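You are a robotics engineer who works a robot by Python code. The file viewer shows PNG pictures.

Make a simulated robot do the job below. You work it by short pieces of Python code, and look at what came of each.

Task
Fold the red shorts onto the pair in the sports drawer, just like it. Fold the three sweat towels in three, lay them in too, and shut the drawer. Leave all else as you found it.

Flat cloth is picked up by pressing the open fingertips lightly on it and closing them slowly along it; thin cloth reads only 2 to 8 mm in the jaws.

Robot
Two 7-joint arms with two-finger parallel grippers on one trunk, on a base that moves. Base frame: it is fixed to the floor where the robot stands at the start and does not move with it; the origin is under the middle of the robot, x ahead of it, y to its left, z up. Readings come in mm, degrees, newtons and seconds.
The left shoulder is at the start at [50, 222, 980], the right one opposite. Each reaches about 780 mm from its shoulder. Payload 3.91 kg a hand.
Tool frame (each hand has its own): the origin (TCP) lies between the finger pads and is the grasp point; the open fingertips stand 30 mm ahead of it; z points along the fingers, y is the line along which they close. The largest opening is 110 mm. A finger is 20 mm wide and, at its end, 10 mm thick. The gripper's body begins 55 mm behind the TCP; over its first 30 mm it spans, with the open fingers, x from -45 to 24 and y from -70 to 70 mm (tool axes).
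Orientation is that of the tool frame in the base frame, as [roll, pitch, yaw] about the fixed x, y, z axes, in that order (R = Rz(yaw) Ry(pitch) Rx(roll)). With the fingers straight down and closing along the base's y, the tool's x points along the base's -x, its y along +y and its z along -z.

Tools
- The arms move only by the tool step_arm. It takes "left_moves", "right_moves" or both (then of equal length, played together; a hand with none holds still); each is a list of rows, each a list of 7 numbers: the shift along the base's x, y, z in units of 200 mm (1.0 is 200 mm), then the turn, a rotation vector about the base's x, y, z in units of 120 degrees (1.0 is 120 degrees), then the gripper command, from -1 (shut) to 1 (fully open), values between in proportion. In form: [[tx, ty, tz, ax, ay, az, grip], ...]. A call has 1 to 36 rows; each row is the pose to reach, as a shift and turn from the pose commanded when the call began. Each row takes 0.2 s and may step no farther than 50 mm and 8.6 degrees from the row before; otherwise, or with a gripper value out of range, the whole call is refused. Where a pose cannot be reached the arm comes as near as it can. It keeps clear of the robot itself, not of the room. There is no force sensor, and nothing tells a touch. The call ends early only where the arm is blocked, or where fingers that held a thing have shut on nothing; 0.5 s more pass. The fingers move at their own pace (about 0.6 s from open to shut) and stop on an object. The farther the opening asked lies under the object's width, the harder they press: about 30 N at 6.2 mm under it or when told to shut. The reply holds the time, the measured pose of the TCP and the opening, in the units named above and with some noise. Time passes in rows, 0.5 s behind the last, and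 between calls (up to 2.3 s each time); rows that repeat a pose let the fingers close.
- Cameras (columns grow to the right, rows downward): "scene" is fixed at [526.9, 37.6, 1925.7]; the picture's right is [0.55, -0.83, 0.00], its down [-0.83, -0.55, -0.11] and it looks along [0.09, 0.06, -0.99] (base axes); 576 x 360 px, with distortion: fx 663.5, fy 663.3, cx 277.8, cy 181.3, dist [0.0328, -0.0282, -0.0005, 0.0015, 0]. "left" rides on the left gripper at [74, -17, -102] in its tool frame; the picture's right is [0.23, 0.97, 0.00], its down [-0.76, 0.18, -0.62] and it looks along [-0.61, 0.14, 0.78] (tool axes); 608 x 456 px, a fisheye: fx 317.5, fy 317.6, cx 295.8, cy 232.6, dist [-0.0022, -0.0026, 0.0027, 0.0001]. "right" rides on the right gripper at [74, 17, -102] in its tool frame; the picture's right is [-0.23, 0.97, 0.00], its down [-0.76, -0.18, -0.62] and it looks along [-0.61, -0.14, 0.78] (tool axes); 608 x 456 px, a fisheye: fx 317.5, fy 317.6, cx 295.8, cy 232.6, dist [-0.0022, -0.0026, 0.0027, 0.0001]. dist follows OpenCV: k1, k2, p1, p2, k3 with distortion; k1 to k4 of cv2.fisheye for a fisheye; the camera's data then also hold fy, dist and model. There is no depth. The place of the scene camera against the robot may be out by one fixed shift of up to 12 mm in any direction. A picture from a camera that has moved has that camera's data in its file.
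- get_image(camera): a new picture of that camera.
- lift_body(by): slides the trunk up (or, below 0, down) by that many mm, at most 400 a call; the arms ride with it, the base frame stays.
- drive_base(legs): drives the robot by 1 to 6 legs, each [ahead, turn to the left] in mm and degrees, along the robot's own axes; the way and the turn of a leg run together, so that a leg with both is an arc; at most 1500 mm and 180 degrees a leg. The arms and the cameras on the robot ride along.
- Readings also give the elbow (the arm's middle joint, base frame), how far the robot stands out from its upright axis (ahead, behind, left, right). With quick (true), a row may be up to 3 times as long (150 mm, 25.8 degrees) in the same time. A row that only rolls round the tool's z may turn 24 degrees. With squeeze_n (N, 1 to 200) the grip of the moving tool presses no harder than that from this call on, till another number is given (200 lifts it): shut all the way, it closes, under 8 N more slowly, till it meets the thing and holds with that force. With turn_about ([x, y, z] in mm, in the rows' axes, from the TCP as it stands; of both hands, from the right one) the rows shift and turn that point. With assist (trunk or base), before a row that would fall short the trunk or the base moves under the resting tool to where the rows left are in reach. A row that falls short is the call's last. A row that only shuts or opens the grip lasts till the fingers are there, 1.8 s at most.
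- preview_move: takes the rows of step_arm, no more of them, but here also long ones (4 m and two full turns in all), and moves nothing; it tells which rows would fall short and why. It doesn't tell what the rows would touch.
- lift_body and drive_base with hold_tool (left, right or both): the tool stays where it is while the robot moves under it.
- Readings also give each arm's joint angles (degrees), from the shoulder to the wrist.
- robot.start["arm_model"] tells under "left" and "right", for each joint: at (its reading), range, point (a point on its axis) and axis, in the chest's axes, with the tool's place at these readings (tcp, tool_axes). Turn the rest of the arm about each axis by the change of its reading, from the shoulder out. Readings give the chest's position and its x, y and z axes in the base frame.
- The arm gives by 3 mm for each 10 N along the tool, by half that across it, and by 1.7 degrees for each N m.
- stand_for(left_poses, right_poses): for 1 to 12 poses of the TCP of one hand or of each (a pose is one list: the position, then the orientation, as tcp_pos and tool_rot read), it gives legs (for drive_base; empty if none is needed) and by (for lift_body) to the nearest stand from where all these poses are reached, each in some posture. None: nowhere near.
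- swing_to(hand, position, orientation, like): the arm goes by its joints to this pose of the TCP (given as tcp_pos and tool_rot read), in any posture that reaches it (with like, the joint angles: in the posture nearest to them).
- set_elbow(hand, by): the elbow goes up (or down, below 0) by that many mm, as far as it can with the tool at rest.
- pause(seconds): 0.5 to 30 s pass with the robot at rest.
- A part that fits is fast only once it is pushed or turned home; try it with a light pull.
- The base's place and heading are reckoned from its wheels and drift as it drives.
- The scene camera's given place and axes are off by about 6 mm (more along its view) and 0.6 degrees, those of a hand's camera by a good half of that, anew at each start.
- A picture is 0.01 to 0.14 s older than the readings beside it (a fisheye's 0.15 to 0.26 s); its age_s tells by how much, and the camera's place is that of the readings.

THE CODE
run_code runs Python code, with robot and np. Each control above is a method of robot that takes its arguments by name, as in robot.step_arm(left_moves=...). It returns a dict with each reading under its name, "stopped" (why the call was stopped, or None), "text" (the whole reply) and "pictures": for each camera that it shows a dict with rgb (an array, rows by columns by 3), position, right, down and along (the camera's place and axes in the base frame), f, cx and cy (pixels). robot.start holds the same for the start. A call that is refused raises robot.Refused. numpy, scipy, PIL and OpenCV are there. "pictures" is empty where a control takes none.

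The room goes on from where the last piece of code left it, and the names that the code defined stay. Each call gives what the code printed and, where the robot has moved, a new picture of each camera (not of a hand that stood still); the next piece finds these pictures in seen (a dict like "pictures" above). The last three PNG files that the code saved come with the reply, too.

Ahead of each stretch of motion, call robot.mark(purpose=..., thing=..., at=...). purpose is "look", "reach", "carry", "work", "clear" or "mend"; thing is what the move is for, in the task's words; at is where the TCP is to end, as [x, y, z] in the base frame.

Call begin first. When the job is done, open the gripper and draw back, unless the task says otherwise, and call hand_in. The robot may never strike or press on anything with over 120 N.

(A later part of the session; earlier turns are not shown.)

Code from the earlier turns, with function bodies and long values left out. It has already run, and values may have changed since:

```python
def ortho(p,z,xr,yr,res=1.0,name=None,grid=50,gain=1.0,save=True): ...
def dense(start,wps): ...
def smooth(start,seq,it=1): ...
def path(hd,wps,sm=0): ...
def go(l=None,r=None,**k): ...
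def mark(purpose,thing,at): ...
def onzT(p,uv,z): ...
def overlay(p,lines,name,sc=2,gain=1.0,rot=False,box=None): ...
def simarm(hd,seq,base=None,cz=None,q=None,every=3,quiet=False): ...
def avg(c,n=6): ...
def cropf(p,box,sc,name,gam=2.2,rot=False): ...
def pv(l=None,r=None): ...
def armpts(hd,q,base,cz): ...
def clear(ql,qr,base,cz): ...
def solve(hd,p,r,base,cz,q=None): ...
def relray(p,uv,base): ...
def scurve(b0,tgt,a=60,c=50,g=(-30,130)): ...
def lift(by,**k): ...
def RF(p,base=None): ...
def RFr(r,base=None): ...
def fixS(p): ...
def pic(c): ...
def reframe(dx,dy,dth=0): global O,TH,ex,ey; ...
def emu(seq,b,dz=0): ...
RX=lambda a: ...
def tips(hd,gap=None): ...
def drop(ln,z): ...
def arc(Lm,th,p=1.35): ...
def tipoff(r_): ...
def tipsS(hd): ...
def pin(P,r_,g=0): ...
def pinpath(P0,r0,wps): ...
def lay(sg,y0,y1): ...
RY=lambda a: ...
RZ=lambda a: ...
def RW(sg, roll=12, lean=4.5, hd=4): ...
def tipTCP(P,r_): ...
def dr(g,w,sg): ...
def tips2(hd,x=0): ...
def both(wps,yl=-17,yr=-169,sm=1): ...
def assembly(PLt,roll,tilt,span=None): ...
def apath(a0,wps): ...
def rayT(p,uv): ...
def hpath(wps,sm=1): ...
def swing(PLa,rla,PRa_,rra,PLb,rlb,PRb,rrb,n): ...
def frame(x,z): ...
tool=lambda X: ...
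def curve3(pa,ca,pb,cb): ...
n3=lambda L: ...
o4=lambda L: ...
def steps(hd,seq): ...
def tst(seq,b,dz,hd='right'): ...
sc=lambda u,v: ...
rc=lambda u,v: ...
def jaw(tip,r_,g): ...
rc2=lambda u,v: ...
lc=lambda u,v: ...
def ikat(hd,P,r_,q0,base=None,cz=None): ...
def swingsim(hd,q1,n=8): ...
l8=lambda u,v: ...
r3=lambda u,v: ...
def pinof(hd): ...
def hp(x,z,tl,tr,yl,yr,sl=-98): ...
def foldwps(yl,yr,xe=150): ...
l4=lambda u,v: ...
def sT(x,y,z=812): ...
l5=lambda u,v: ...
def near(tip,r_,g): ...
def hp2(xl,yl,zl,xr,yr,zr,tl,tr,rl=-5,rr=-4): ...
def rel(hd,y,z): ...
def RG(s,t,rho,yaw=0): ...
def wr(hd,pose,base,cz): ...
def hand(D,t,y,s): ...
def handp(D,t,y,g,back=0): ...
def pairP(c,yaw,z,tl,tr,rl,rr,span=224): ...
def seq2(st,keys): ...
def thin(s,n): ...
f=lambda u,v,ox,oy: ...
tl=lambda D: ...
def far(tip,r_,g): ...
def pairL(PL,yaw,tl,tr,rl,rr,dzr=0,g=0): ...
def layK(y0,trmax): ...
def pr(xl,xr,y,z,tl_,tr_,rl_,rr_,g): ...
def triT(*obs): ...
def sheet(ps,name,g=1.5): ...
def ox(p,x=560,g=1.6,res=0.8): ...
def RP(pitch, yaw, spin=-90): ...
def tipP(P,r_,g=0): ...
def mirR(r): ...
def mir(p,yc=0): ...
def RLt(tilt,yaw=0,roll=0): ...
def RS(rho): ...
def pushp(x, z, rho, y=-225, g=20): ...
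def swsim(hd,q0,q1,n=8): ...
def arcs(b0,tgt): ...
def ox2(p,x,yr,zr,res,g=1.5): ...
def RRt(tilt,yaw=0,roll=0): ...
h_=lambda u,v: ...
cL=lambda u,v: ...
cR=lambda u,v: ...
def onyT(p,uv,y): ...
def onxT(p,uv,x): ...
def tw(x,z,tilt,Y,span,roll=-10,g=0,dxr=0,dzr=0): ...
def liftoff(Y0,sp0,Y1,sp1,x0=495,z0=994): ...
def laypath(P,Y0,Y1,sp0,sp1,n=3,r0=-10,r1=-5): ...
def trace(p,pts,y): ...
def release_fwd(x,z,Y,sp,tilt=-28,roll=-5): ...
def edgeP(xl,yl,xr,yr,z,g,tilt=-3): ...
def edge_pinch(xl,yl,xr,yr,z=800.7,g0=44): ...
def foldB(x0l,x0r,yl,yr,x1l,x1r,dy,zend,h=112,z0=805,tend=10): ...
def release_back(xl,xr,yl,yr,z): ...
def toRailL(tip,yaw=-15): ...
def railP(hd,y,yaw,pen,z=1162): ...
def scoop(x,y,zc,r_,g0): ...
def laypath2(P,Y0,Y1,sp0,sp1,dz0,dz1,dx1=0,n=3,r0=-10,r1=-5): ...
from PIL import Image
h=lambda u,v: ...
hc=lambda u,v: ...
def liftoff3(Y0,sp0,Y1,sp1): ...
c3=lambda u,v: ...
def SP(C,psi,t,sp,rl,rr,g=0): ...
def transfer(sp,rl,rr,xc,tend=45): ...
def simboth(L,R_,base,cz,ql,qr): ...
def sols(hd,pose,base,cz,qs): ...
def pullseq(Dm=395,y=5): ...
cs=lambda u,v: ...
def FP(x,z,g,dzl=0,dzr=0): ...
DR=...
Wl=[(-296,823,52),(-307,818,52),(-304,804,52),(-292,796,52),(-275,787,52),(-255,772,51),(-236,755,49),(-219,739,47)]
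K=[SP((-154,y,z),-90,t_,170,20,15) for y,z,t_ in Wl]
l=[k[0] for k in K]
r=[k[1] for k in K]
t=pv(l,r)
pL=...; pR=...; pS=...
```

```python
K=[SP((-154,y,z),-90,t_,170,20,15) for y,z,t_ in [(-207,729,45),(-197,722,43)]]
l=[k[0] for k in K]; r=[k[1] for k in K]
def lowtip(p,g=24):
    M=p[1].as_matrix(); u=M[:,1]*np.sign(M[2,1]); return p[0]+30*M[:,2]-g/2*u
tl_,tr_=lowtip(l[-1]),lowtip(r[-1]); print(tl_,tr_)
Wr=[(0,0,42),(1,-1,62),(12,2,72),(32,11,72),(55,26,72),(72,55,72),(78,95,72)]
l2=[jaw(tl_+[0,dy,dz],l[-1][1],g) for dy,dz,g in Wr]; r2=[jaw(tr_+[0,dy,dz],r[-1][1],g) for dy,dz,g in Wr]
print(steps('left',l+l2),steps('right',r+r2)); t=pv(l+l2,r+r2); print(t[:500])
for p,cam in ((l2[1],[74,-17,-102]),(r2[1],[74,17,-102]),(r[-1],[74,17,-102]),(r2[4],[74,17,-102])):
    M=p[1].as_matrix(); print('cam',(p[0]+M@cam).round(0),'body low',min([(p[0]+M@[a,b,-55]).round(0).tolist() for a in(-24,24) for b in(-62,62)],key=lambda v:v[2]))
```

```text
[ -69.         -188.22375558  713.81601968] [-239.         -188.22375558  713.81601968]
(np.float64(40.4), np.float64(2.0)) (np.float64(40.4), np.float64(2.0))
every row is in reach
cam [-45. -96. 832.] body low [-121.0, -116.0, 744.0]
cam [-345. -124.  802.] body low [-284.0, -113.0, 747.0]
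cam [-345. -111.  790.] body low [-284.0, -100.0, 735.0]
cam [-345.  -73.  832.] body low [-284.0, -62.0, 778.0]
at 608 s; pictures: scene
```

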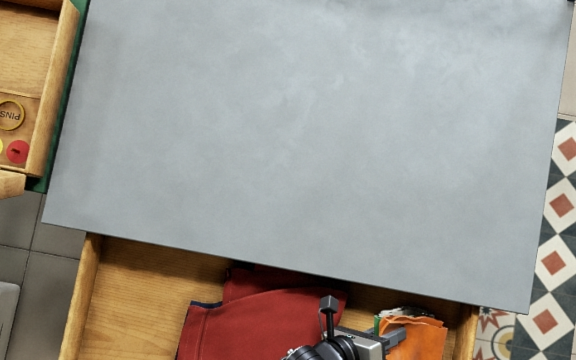

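```python
Wr=[(1,-5,42),(4,-11,62),(15,-8,72),(34,4,72),(56,23,72),(72,53,72),(78,93,72)]
l2=[jaw(tl_+[0,dy,dz],l[-1][1],g) for dy,dz,g in Wr]; r2=[jaw(tr_+[0,dy,dz],r[-1][1],g) for dy,dz,g in Wr]
t=pv(l+l2,r+r2); print(t[:300])
if 'every row' in t:
    mark('carry','three sweat towels',l[-1][0]); o=go(l,r)
    if not o['stopped']:
        mark('clear','three sweat towels',l2[-1][0]); o=go(l2,r2)
    pS=avg('scene',2); pL=avg('left',3); pR=avg('right',3)
    cropf(pL,(0,0,608,456),2,'l.png',1.5); cropf(pR,(0,0,608,456),2,'r.png',1.8)
```

```text
every row is in reach
t 611.2 stopped None
  left T [ -80.5 -177.9  742.2] cmd [ -79.3 -177.8  742.6] gap 23.4 q [65.8, 17.5, -92.9, 55.2, 106.3, -26.2, -149.3] elb [-350.  118.  981.]
  right T [-246.7 -177.8  741.7] cmd [-246.8 -177.2  743.2] gap 23.4 q [75.7, -17.9, -122.3, 59.2, 67.9, -98.5, 75.4] elb [-372. -288. 1021.]
  base T [-683. -152.] -3.5 chest z 1100.5 out [650.0, 290.0, 360.0, 290.0]
t 613.4 stopped None
  left T [ -79.9 -116.8  851.3] cmd [ -79.3 -117.3  852. ] gap 72.0 q [79.2, 32.9, -95.5, 74.4, 105.4, -33.1, -139.2] elb [-353.  193. 1051.]
  right T [-246.9 -116.8  851.7] cmd [-246.8 -116.8  852.6] gap 72.4 q [80.8, -23.1, -104.2, 57.1, 63.2, -113.9, 69.2] elb [-376. -262. 1054.]
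  base T [-683. -152.] -3.5 chest z 1101.0 out [650.0, 290.0, 430.0, 290.0]
at 613 s; pictures: scene, right, left, l.png, r.png
```

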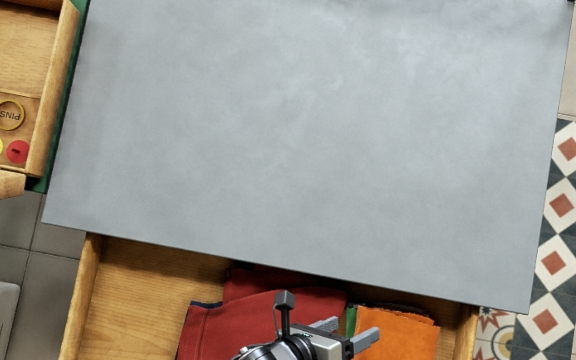

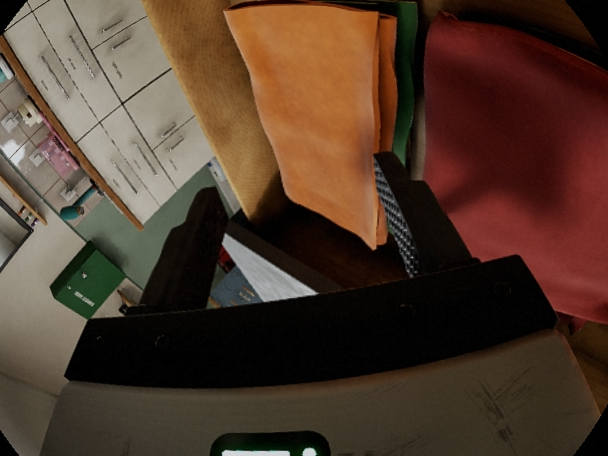

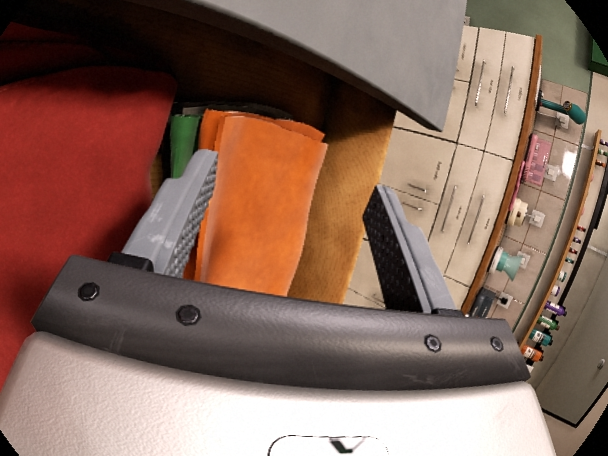

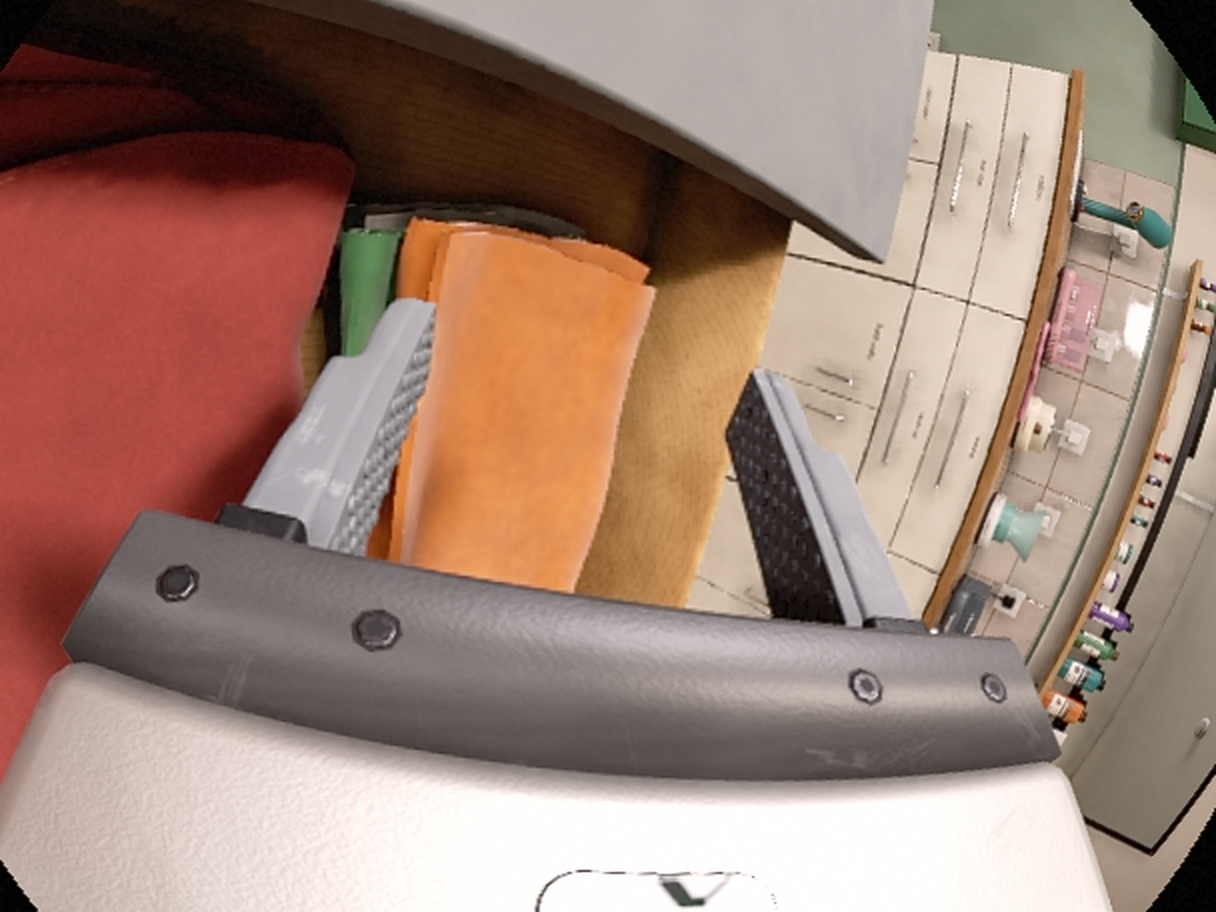

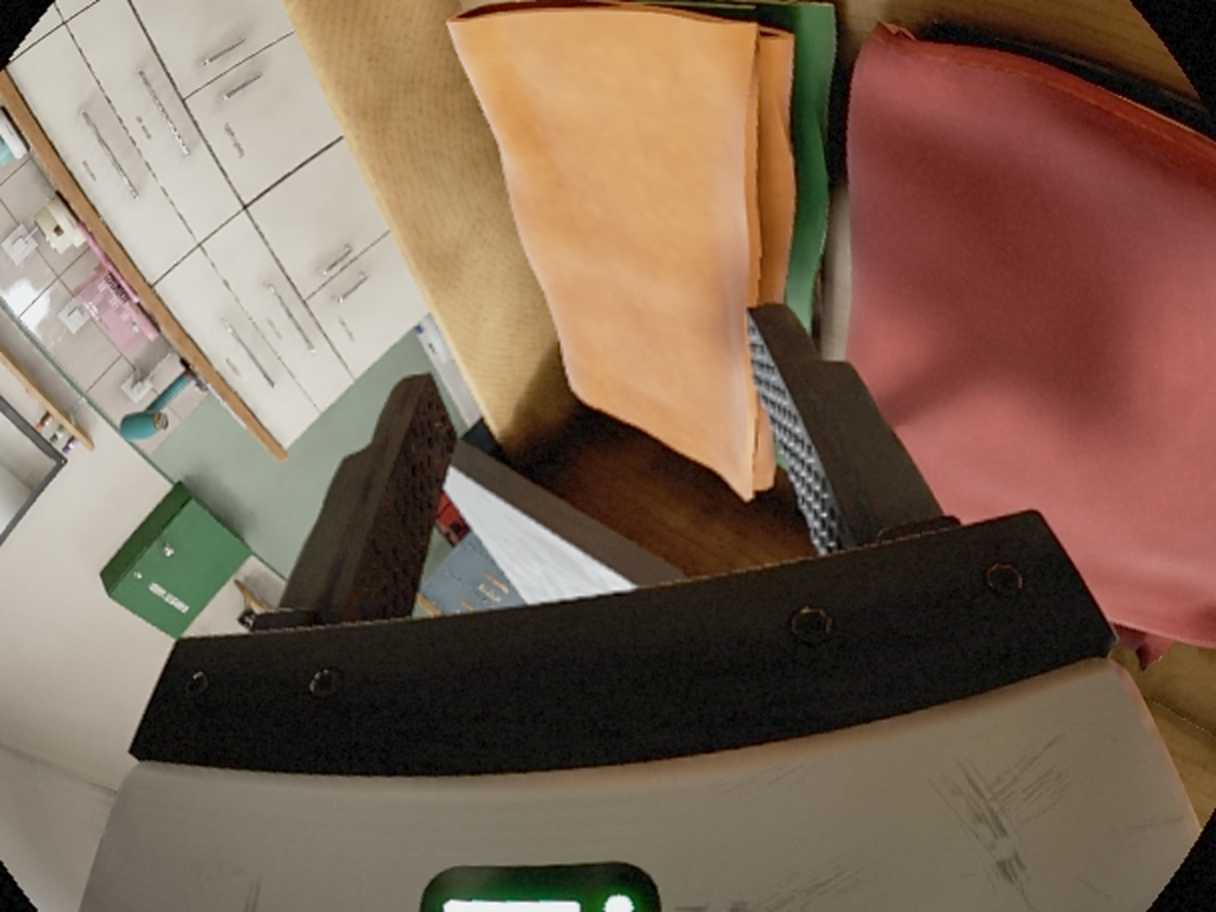

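```python
print('hem corner',triT((pL,h(450,234)),(pR,h(752,500))))
print('far crease corner',triT((pL,h(655,288)),(pR,h(575,395))))
print('crease1 corner',triT((pL,h(410,220)),(pR,h(773,487))))
print('hem mid',[ (onxT(pL,h(408,520),x).round(0)) for x in(-120,-130,-140)])
pS=avg('scene',5)
ortho(pR,735,(-330,0),(-360,-80),0.5,'r.png',gain=1.7); ortho(pL,735,(-200,50),(-360,-80),0.5,'l.png',gain=1.6); ortho(pS,730,(-150,30),(-380,-60),0.4,'s.png',gain=1.7)
```

```text
hem corner (array([ -43., -151.,  739.]), [0.8, 0.8])
far crease corner (array([ -49., -286.,  731.]), [0.1, 0.1])
crease1 corner (array([ -40., -145.,  723.]), [0.7, 0.7])
hem mid [array([-120., -113.,  797.]), array([-130., -125.,  780.]), array([-140., -137.,  762.])]
at 613 s; pictures: r.png, l.png, s.png
```

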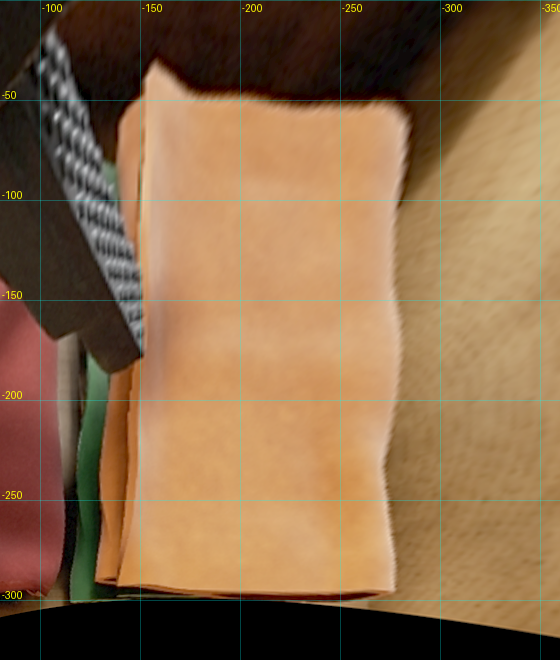

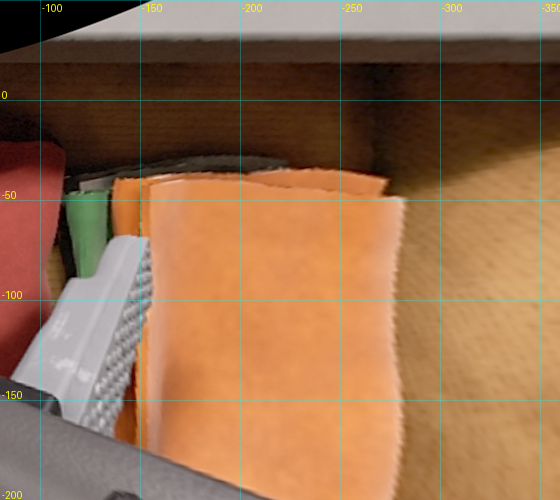

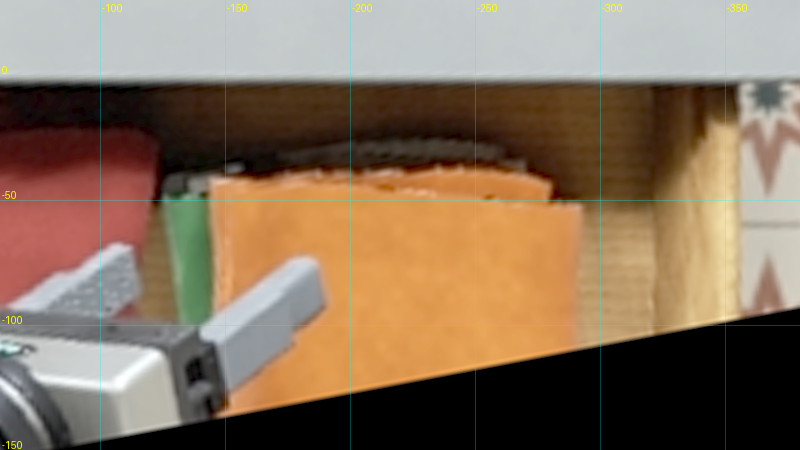

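```python
RP_=lambda rho,t=0:RG(90,t,rho,-90)
def pushR(x,z,rho,y=-225,g=20): return tipP((x-10*np.cos(np.radians(rho)),y,z),RP_(rho),g)
A=tipP((-335,-215,838),RP_(16,10),40)
r=path('right',[(*A,5)],1)
l=path('left',[(np.array([-150,20,950.]),RG(-90,15,20,-70),72,5)],1)
Bq=tipP((-405,-225,805),RP_(18,2),20); Cq=pushR(-392,742,22)
r2=smooth(A,dense(A,[(*Bq,3),(*Cq,2)]),1)
s_=np.linspace(0,1,17)[1:]; s_=0.65*(0.5-0.5*np.cos(np.pi*s_))+0.35*s_
r3=[pushR(-392+(10+392)*s,742-7*s,22+38*s) for s in s_]
print(steps('left',l),steps('right',r+r2+r3)); print(pv(l,r+r2+r3)[:500])
q,w_,E=simarm('right',r+r2+r3,every=3)
```

```text
(np.float64(36.6), np.float64(6.9)) (np.float64(33.5), np.float64(6.6))
every row is in reach
0 [-266. -135.  855.] [  84.  -14. -103.   74.   69. -111.   79.] err 0 0 elb [-359. -304. 1069.]
3 [-324. -191.  864.] [  92.    8. -104.  111.   74.  -95.   98.] err 0 0 elb [-351. -418. 1108.]
6 [-391. -219.  844.] [  90.   19. -108.  132.   63.  -88.  113.] err 0 0 elb [-364. -472. 1095.]
9 [-413. -225.  770.] [  75.   21. -117.  133.   37.  -87.  118.] err 0 0 elb [-381. -485. 1019.]
12 [-366. -225.  768.] [  71.   25. -111.  127.   32.  -87.  108.] err 0 0 elb [-394. -501. 1002.]
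15 [-284. -225.  764.] [  67.   26. -104.  115.   25.  -81.   98.] err 0 0 elb [-401. -505.  990.]
18 [-185. -225.  759.] [ 64.  23. -98.  97.  17. -70.  90.] err 0 0 elb [-402. -490.  973.]
21 [ -93. -225.  754.] [ 60.  16. -91.  75.   8. -57.  85.] err 0 0 elb [-398. -454.  956.]
24 [ -32. -225.  751.] [ 58.   7. -86.  54.   0. -44.  84.] err 0 0 elb [-394. -410.  946.]
25 [ -21. -225.  750.] [ 58.   5. -84.  49.  -2. -41.  84.] err 0 0 elb [-393. -399.  945.]
at 613 s; pictures: scene
```

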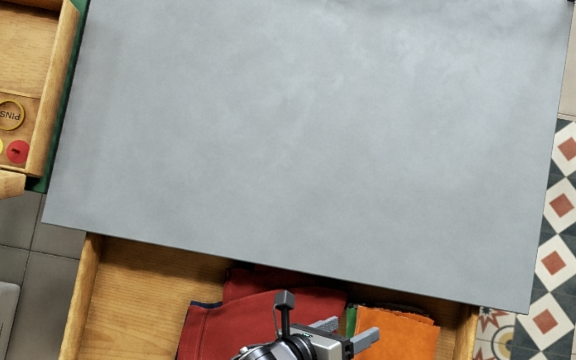

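```python
mark('reach','sports drawer',Cq[0]); o=go(l,r)
pS=avg('scene',3); pL=avg('left',4); pR=avg('right',4)
cropf(pL,(0,0,608,456),2,'l.png',1.4); cropf(pR,(0,0,608,456),2,'r.png',1.7); cropf(pS,(60,220,500,360),3,'s.png',1.4)
```

```text
t 615.4 stopped None
  left T [-150.2   19.4  950.1] cmd [-150.   20.  950.] gap 72.0 q [109.9, 49.2, -111.7, 104.2, 83.6, -62.1, -96.4] elb [-405.  264. 1165.]
  right T [-343.3 -210.   865.2] cmd [-343.3 -210.   866.4] gap 40.3 q [93.4, 15.1, -104.5, 120.7, 71.9, -89.7, 102.2] elb [-357. -456. 1113.]
  base T [-683. -152.] -3.5 chest z 1101.0 out [560.0, 290.0, 500.0, 340.0]
at 615 s; pictures: scene, right, left, l.png, r.png, s.png
```

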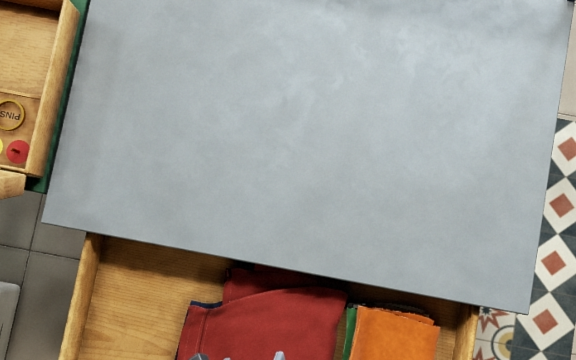

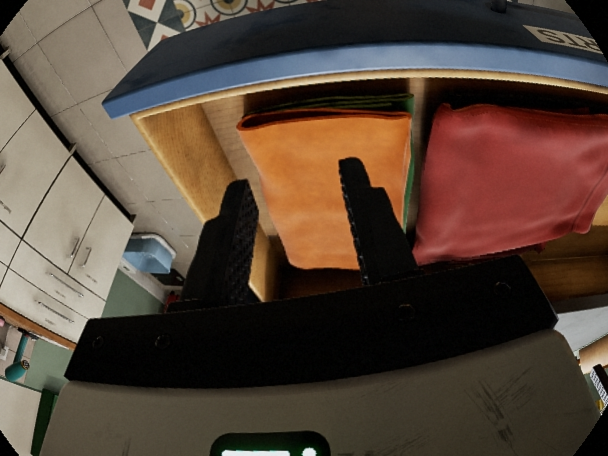

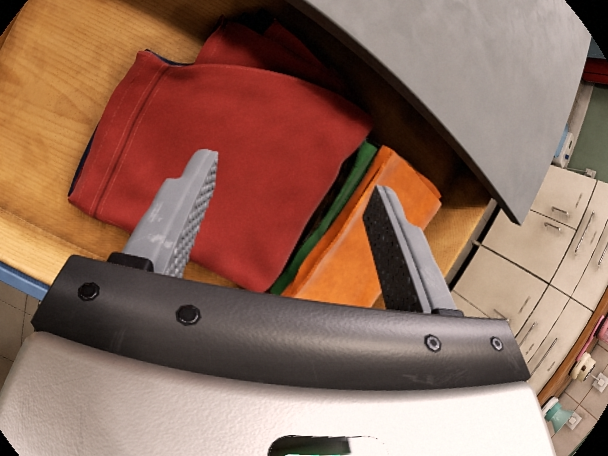

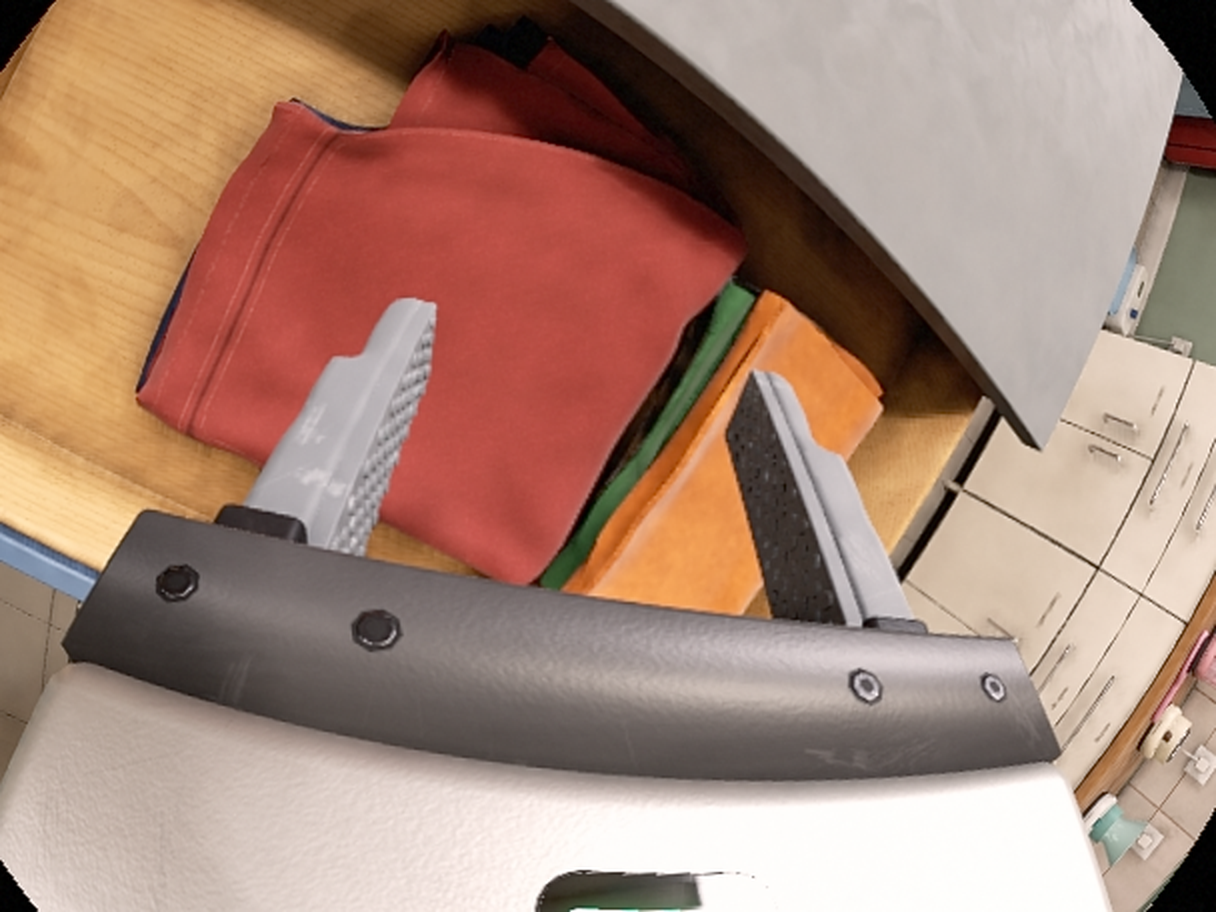

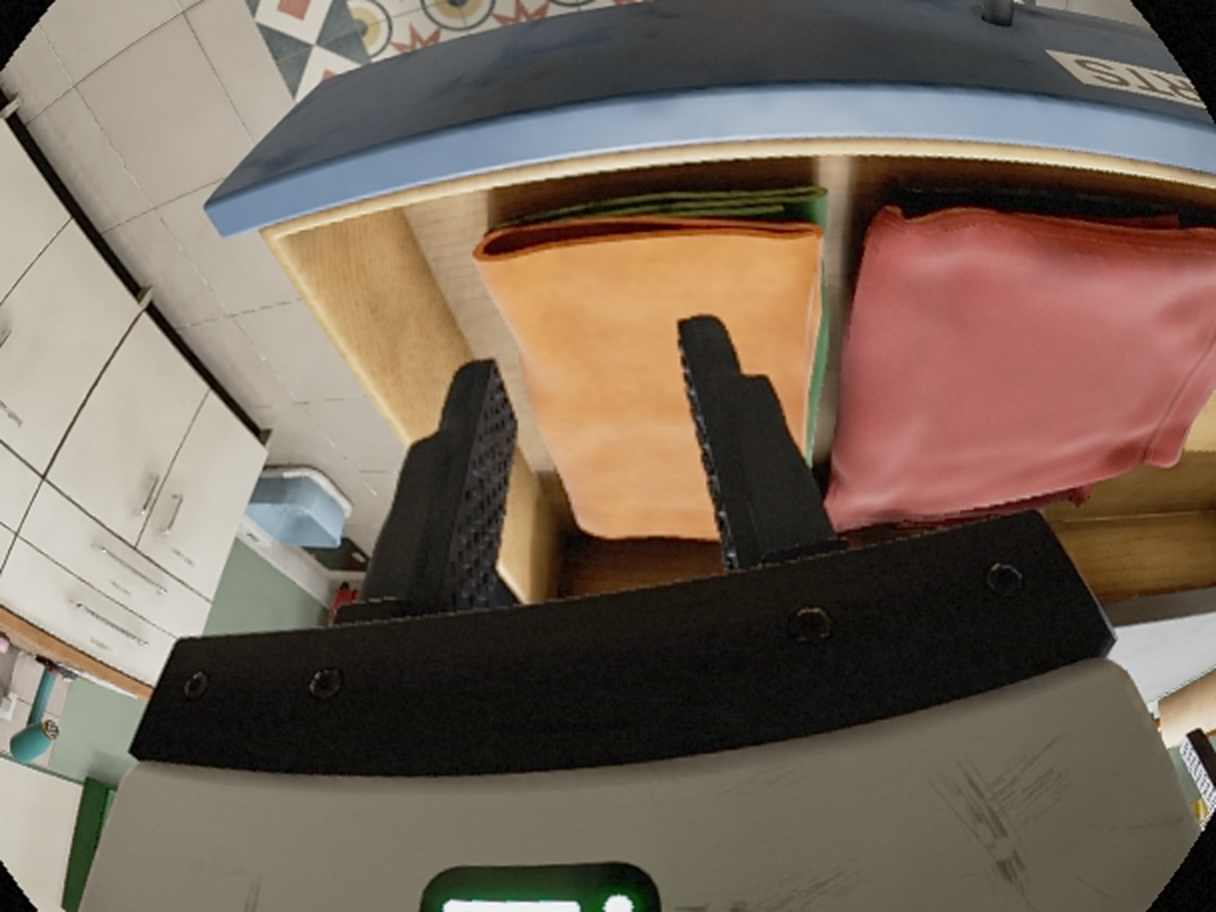

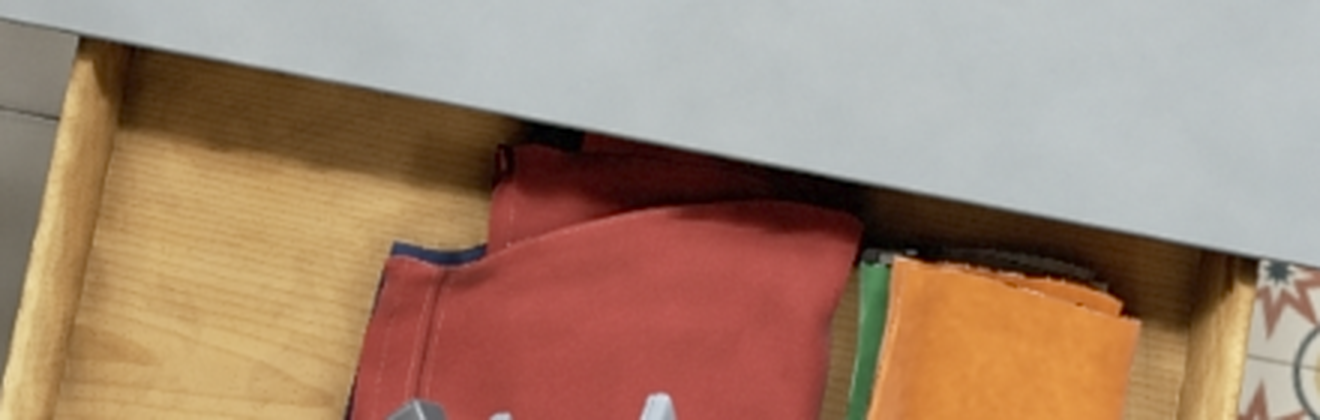

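```python
pR=avg('right',10); cropf(pR,(220,65,440,145),5,'r.png',2.8,rot=True)
pL=avg('left',8); cropf(pL,(250,120,450,310),5,'l.png',2.2)
print('panel top front',[onzT(pR,h(*p),768).round(0) for p in[(206,207),(500,122),(800,85),(1100,105)]])
print('panel top back',[onzT(pR,h(*p),768).round(0) for p in[(225,237),(500,168),(800,140),(1100,155)]])
print('orange near corners',onxT(pR,h(476,255),-291).round(0),onxT(pR,h(820,232),-291).round(0))
```

```text
panel top front [array([[-372., -362.,  768.]]), array([[-372., -241.,  768.]]), array([[-372., -156.,  768.]]), array([[-372.,  -60.,  768.]])]
panel top back [array([[-357., -362.,  768.]]), array([[-356., -246.,  768.]]), array([[-354., -156.,  768.]]), array([[-354.,  -56.,  768.]])]
orange near corners [-291. -289.  720.] [-291. -143.  727.]
at 615 s; pictures: r.png, l.png
```

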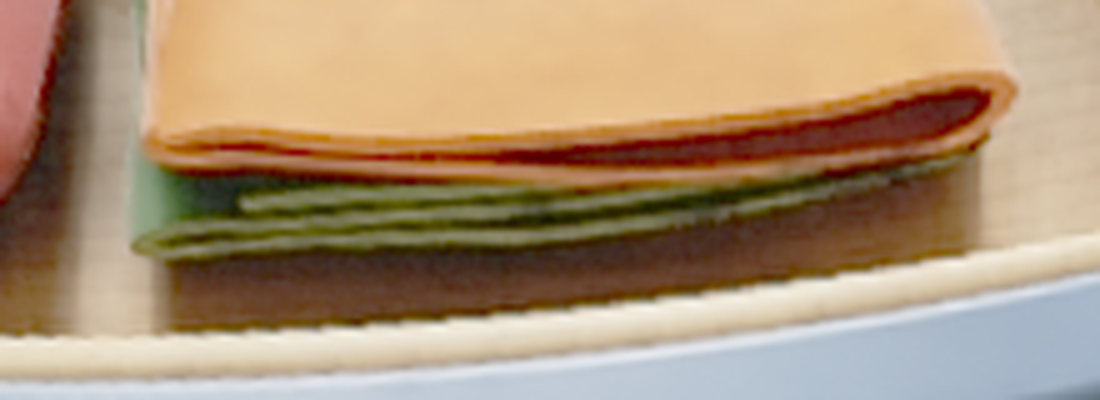

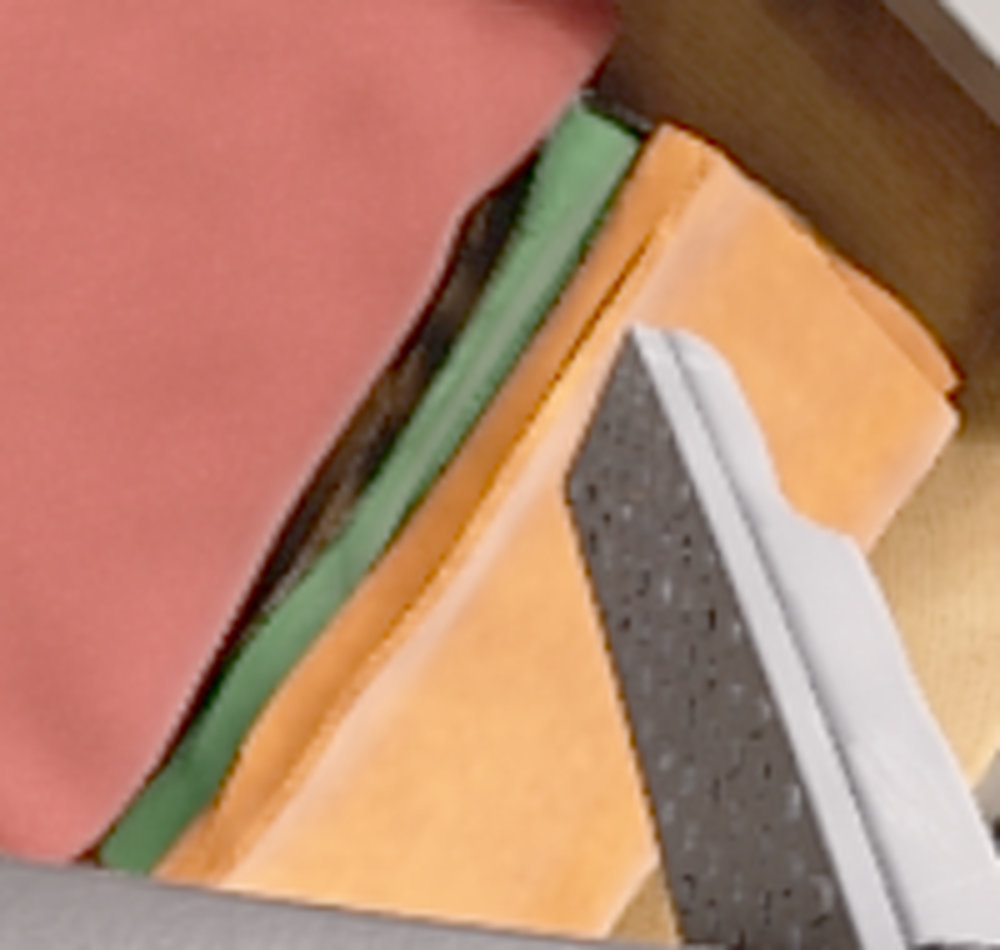

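```python
Cq=pushR(-384,742,22); Bq=tipP((-400,-225,803),RP_(18,2),20)
r2=path('right',[(*Bq,3),(*Cq,2)],1)
s_=np.linspace(0,1,18)[1:]; s_=0.8*(0.5-0.5*np.cos(np.pi*s_))+0.2*s_
r3=[pushR(-384+(16+384)*s,742-7*s,22+38*s) for s in s_]
print(steps('right',r2+r3)); t=pv(None,r2+r3); print(t[:300])
print([ (p[0]+30*p[1].as_matrix()[:,2]).round(0).tolist() for p in r2])
if 'every row' in t:
    mark('reach','sports drawer',Cq[0]); o=go(None,r2)
    if not o['stopped']:
        mark('work','sports drawer',r3[-1][0]); o=go(None,r3)
    pS=avg('scene',6); pR=avg('right',3); pL=avg('left',3)
    ortho(pS,702,(-80,40),(-280,120),0.4,'s.png',gain=1.3)
    cropf(pR,(0,0,608,456),2,'r.png',1.8)
```

```text
(np.float64(33.4), np.float64(3.3))
every row is in reach
[[-357.0, -218.0, 826.0], [-378.0, -222.0, 815.0], [-394.0, -224.0, 798.0], [-397.0, -225.0, 772.0], [-393.0, -225.0, 742.0]]
t 617.5 stopped None
  left T [-150.1   19.4  950.2] cmd [-150.   20.  950.] gap 72.0 q [109.9, 49.2, -111.7, 104.2, 83.6, -62.1, -96.4] elb [-405.  264. 1165.]
  right T [-404.8 -224.7  769.7] cmd [-404.5 -225.   769.8] gap 20.5 q [80.0, 18.7, -120.1, 131.6, 39.9, -83.3, 120.9] elb [-369. -476. 1041.]
  base T [-683. -152.] -3.5 chest z 1100.7 out [560.0, 290.0, 500.0, 370.0]
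t 621.2 stopped None
  left T [-150.8   19.5  950.7] cmd [-150.   20.  950.] gap 72.0 q [109.9, 49.2, -111.7, 104.2, 83.6, -62.1, -96.4] elb [-405.  264. 1165.]
  right T [ -19.1 -223.5  750.6] cmd [ -15. -225.  750.] gap 20.5 q [72.5, 1.2, -119.1, 48.5, 14.2, -39.2, 107.0] elb [-364. -386. 1002.]
  base T [-683. -152.] -3.5 chest z 1100.9 out [700.0, 290.0, 500.0, 290.0]
at 621 s; pictures: scene, right, s.png, r.png
```

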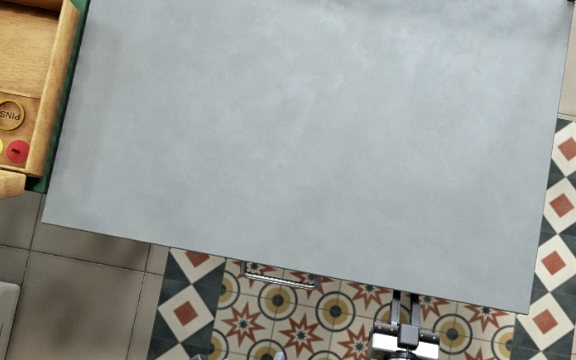

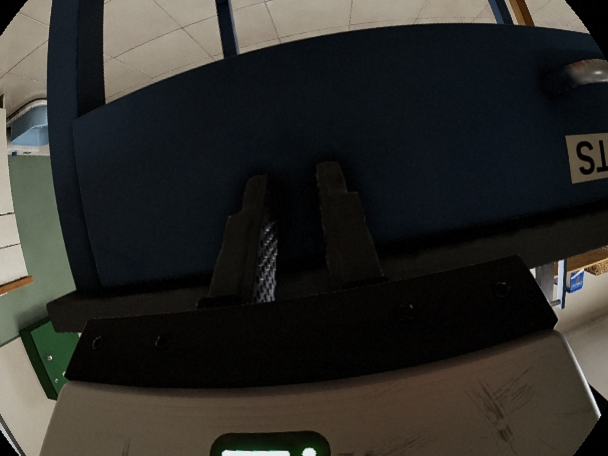

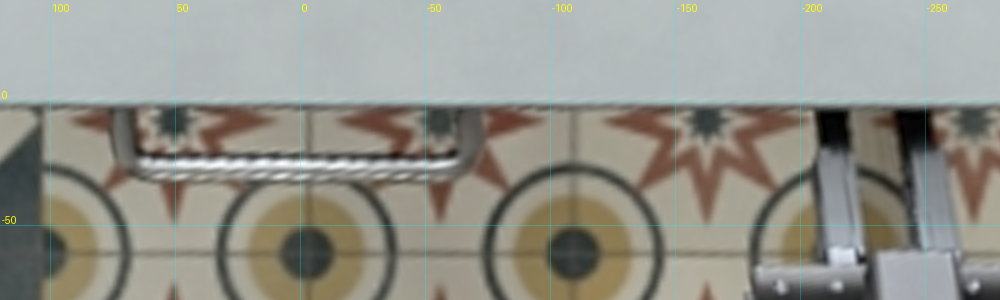

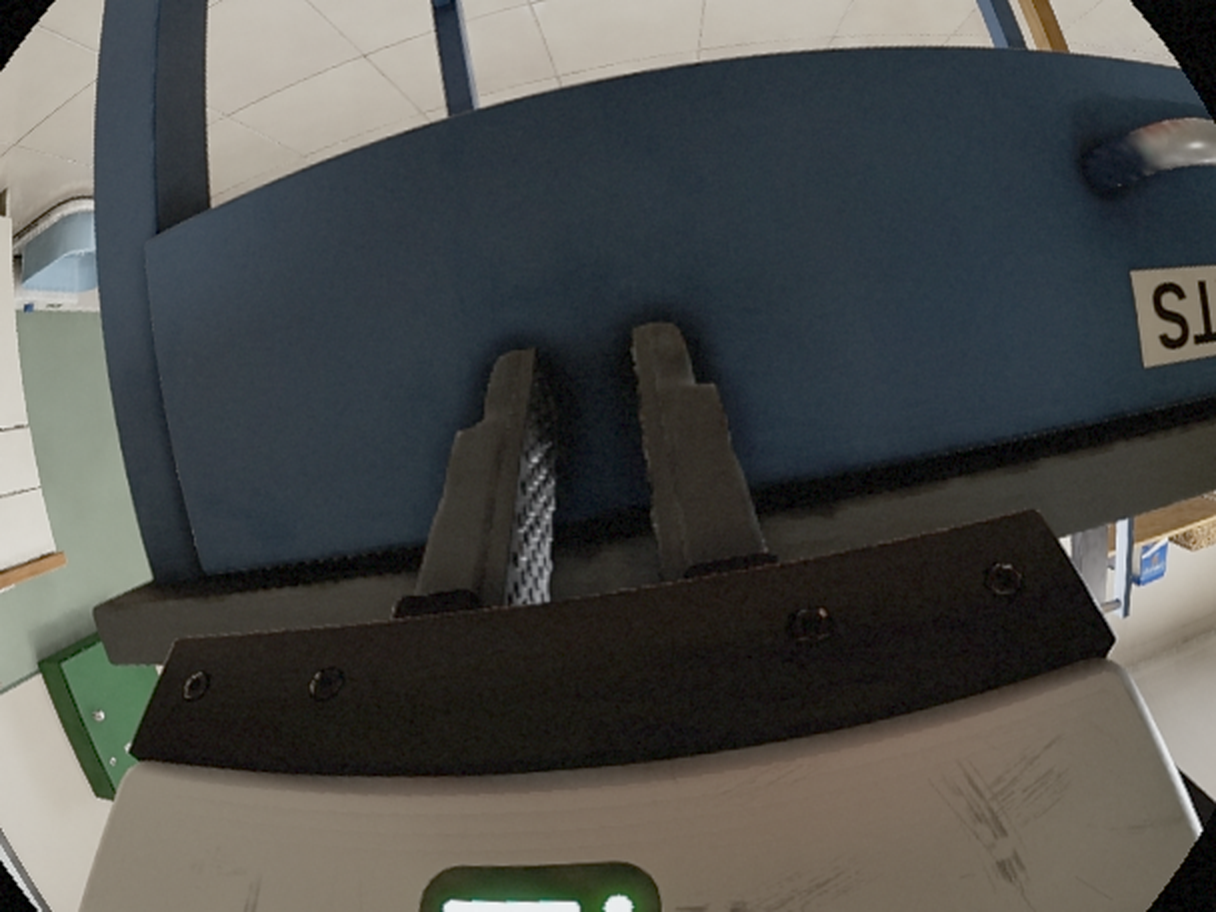

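```python
pSa=pS
rp=[pushR(20,735,60)]
mark('work','sports drawer',rp[-1][0]); o=go(None,rp)
pS=avg('scene',6)
S0=robot.start['pictures']['scene']['rgb']
def cz_(a): return np.array(Image.fromarray(a).crop((230,250,330,300)).resize((1000,500),Image.LANCZOS))
Image.fromarray(np.vstack([cz_(S0),cz_(pSa['rgb']),cz_(pS['rgb'])])).save('s.png')
```

```text
t 621.8 stopped None
  left T [-151.8   19.1  951.4] cmd [-150.   20.  950.] gap 72.0 q [109.9, 49.2, -111.7, 104.2, 83.6, -62.1, -96.4] elb [-405.  264. 1165.]
  right T [ -19.1 -223.5  750.7] cmd [ -11. -225.  750.] gap 20.5 q [72.3, 0.9, -119.0, 47.8, 14.6, -38.9, 106.5] elb [-364. -384. 1001.]
  base T [-683. -152.] -3.5 chest z 1101.0 out [700.0, 290.0, 500.0, 290.0]
at 622 s; pictures: scene, s.png
```

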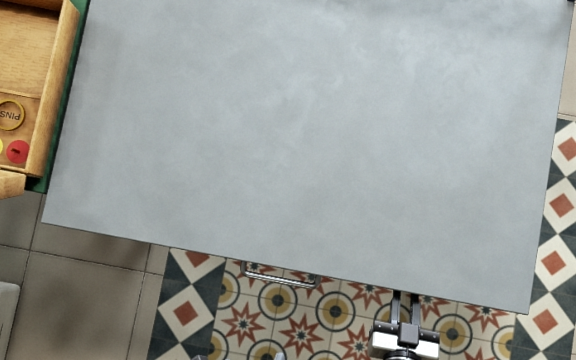

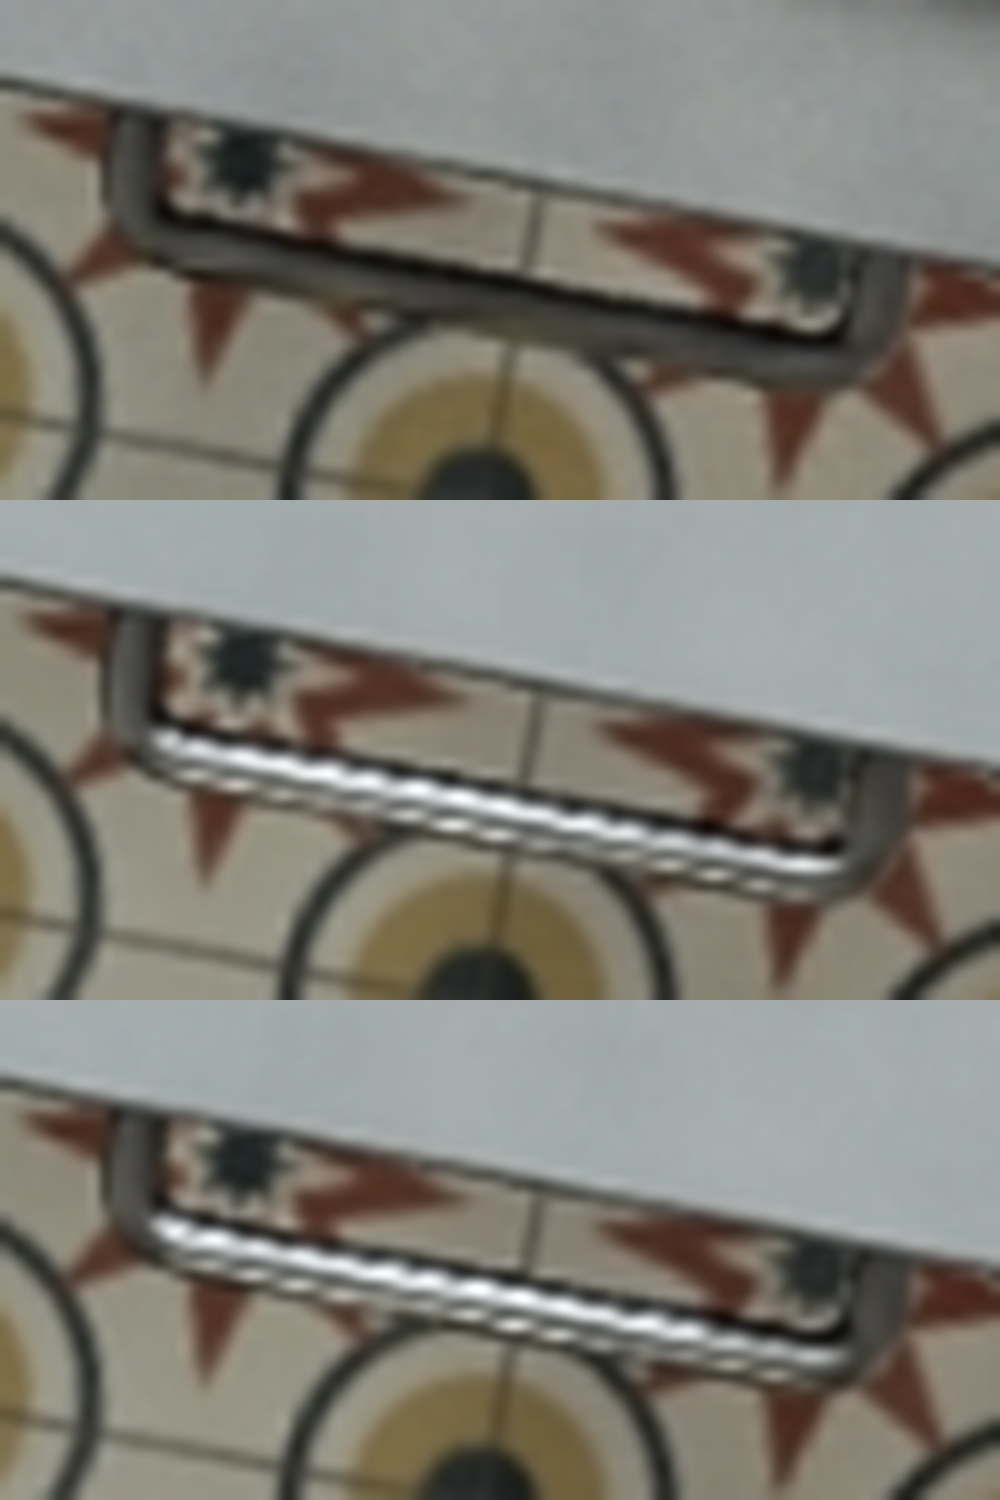

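```python
r=path('right',[(*pushR(-15,738,60,g=30),1),(*pushR(-90,770,52,g=70),2),(*pushR(-200,870,30,y=-250,g=110),4)],1)
l=path('left',[(np.array([-220,40,950.]),RG(-90,12,20,-60),110,7)])
print(steps('left',l),steps('right',r)); t=pv(l,r); print(t[:200])
if 'every row' in t:
    mark('clear','sports drawer',r[-1][0]); o=go(l,r)
pS=avg('scene',6); pL=avg('left',2); pR=avg('right',2)
Image.fromarray(np.vstack([cz_(S0),cz_(pS['rgb'])])).save('s.png')
Image.fromarray(np.vstack([S0,pS['rgb']])).save('all.png')
```

```text
(np.float64(10.4), np.float64(1.5)) (np.float64(39.6), np.float64(5.5))
every row is in reach
t 623.6 stopped None
  left T [-219.6   39.7  949.8] cmd [-220.   40.  950.] gap 110.2 q [114.2, 56.1, -113.5, 120.9, 77.7, -71.4, -77.9] elb [-434.  290. 1167.]
  right T [-223.6 -249.9  895.7] cmd [-223.7 -250.   896. ] gap 110.2 q [102.3, 27.3, -111.4, 114.0, 61.8, -69.1, 91.7] elb [-384. -516. 1151.]
  base T [-683. -152.] -3.5 chest z 1100.1 out [500.0, 290.0, 530.0, 410.0]
at 624 s; pictures: scene, right, left, s.png, all.png
```

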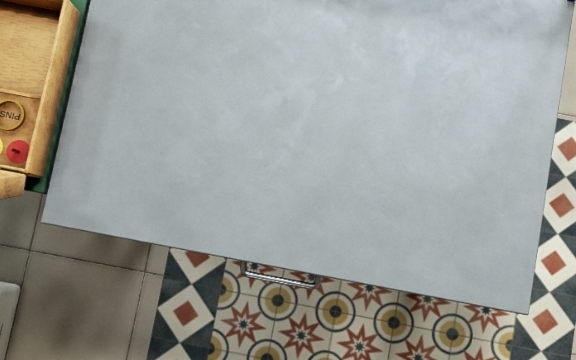

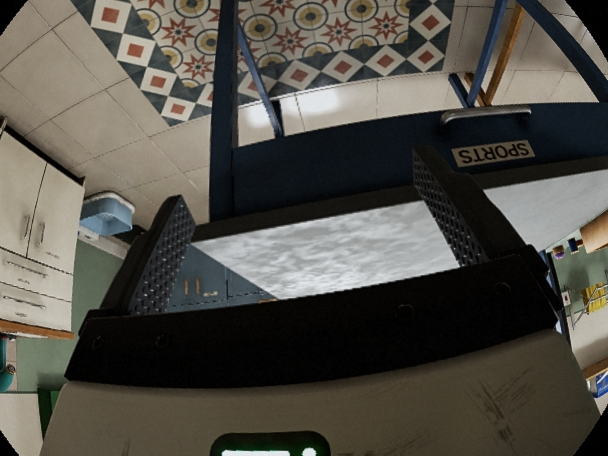

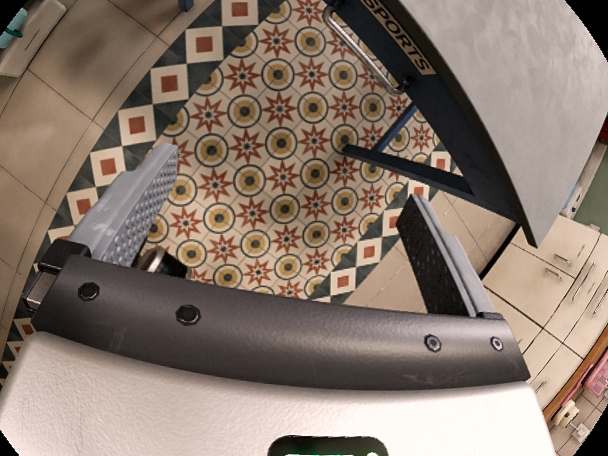

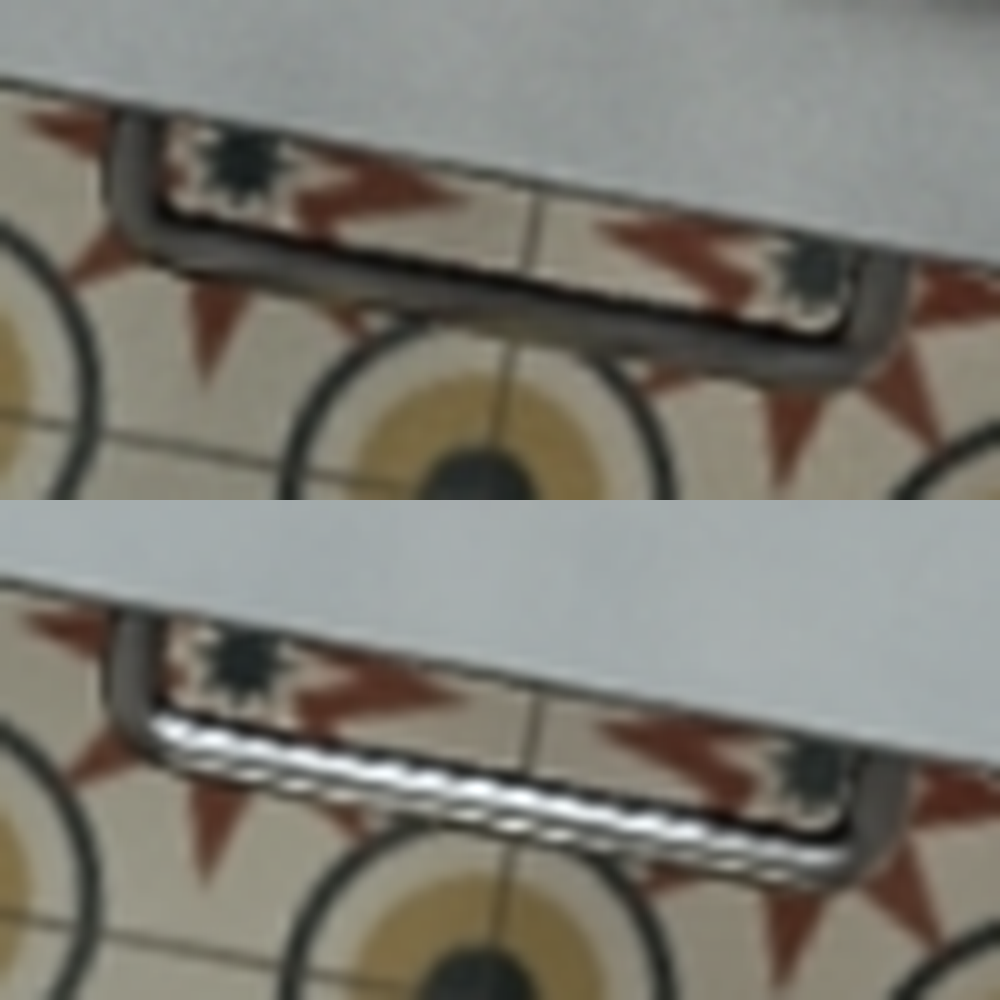

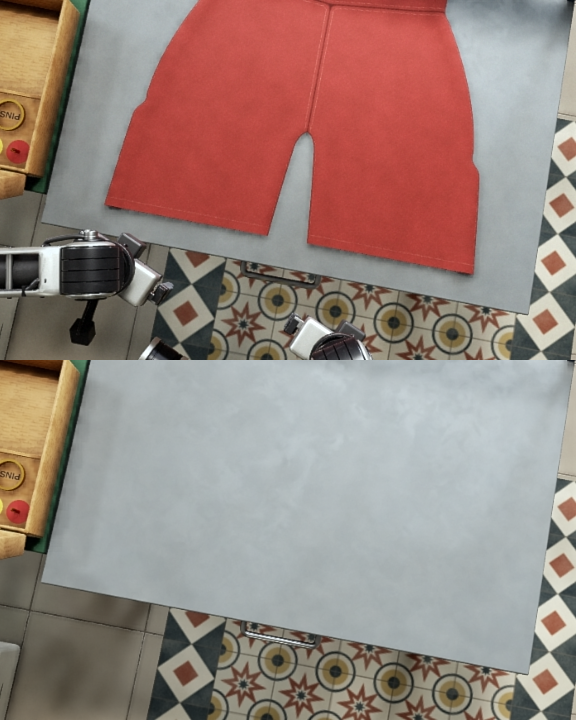

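Request:
hand_in()

```text
Handed in.
```

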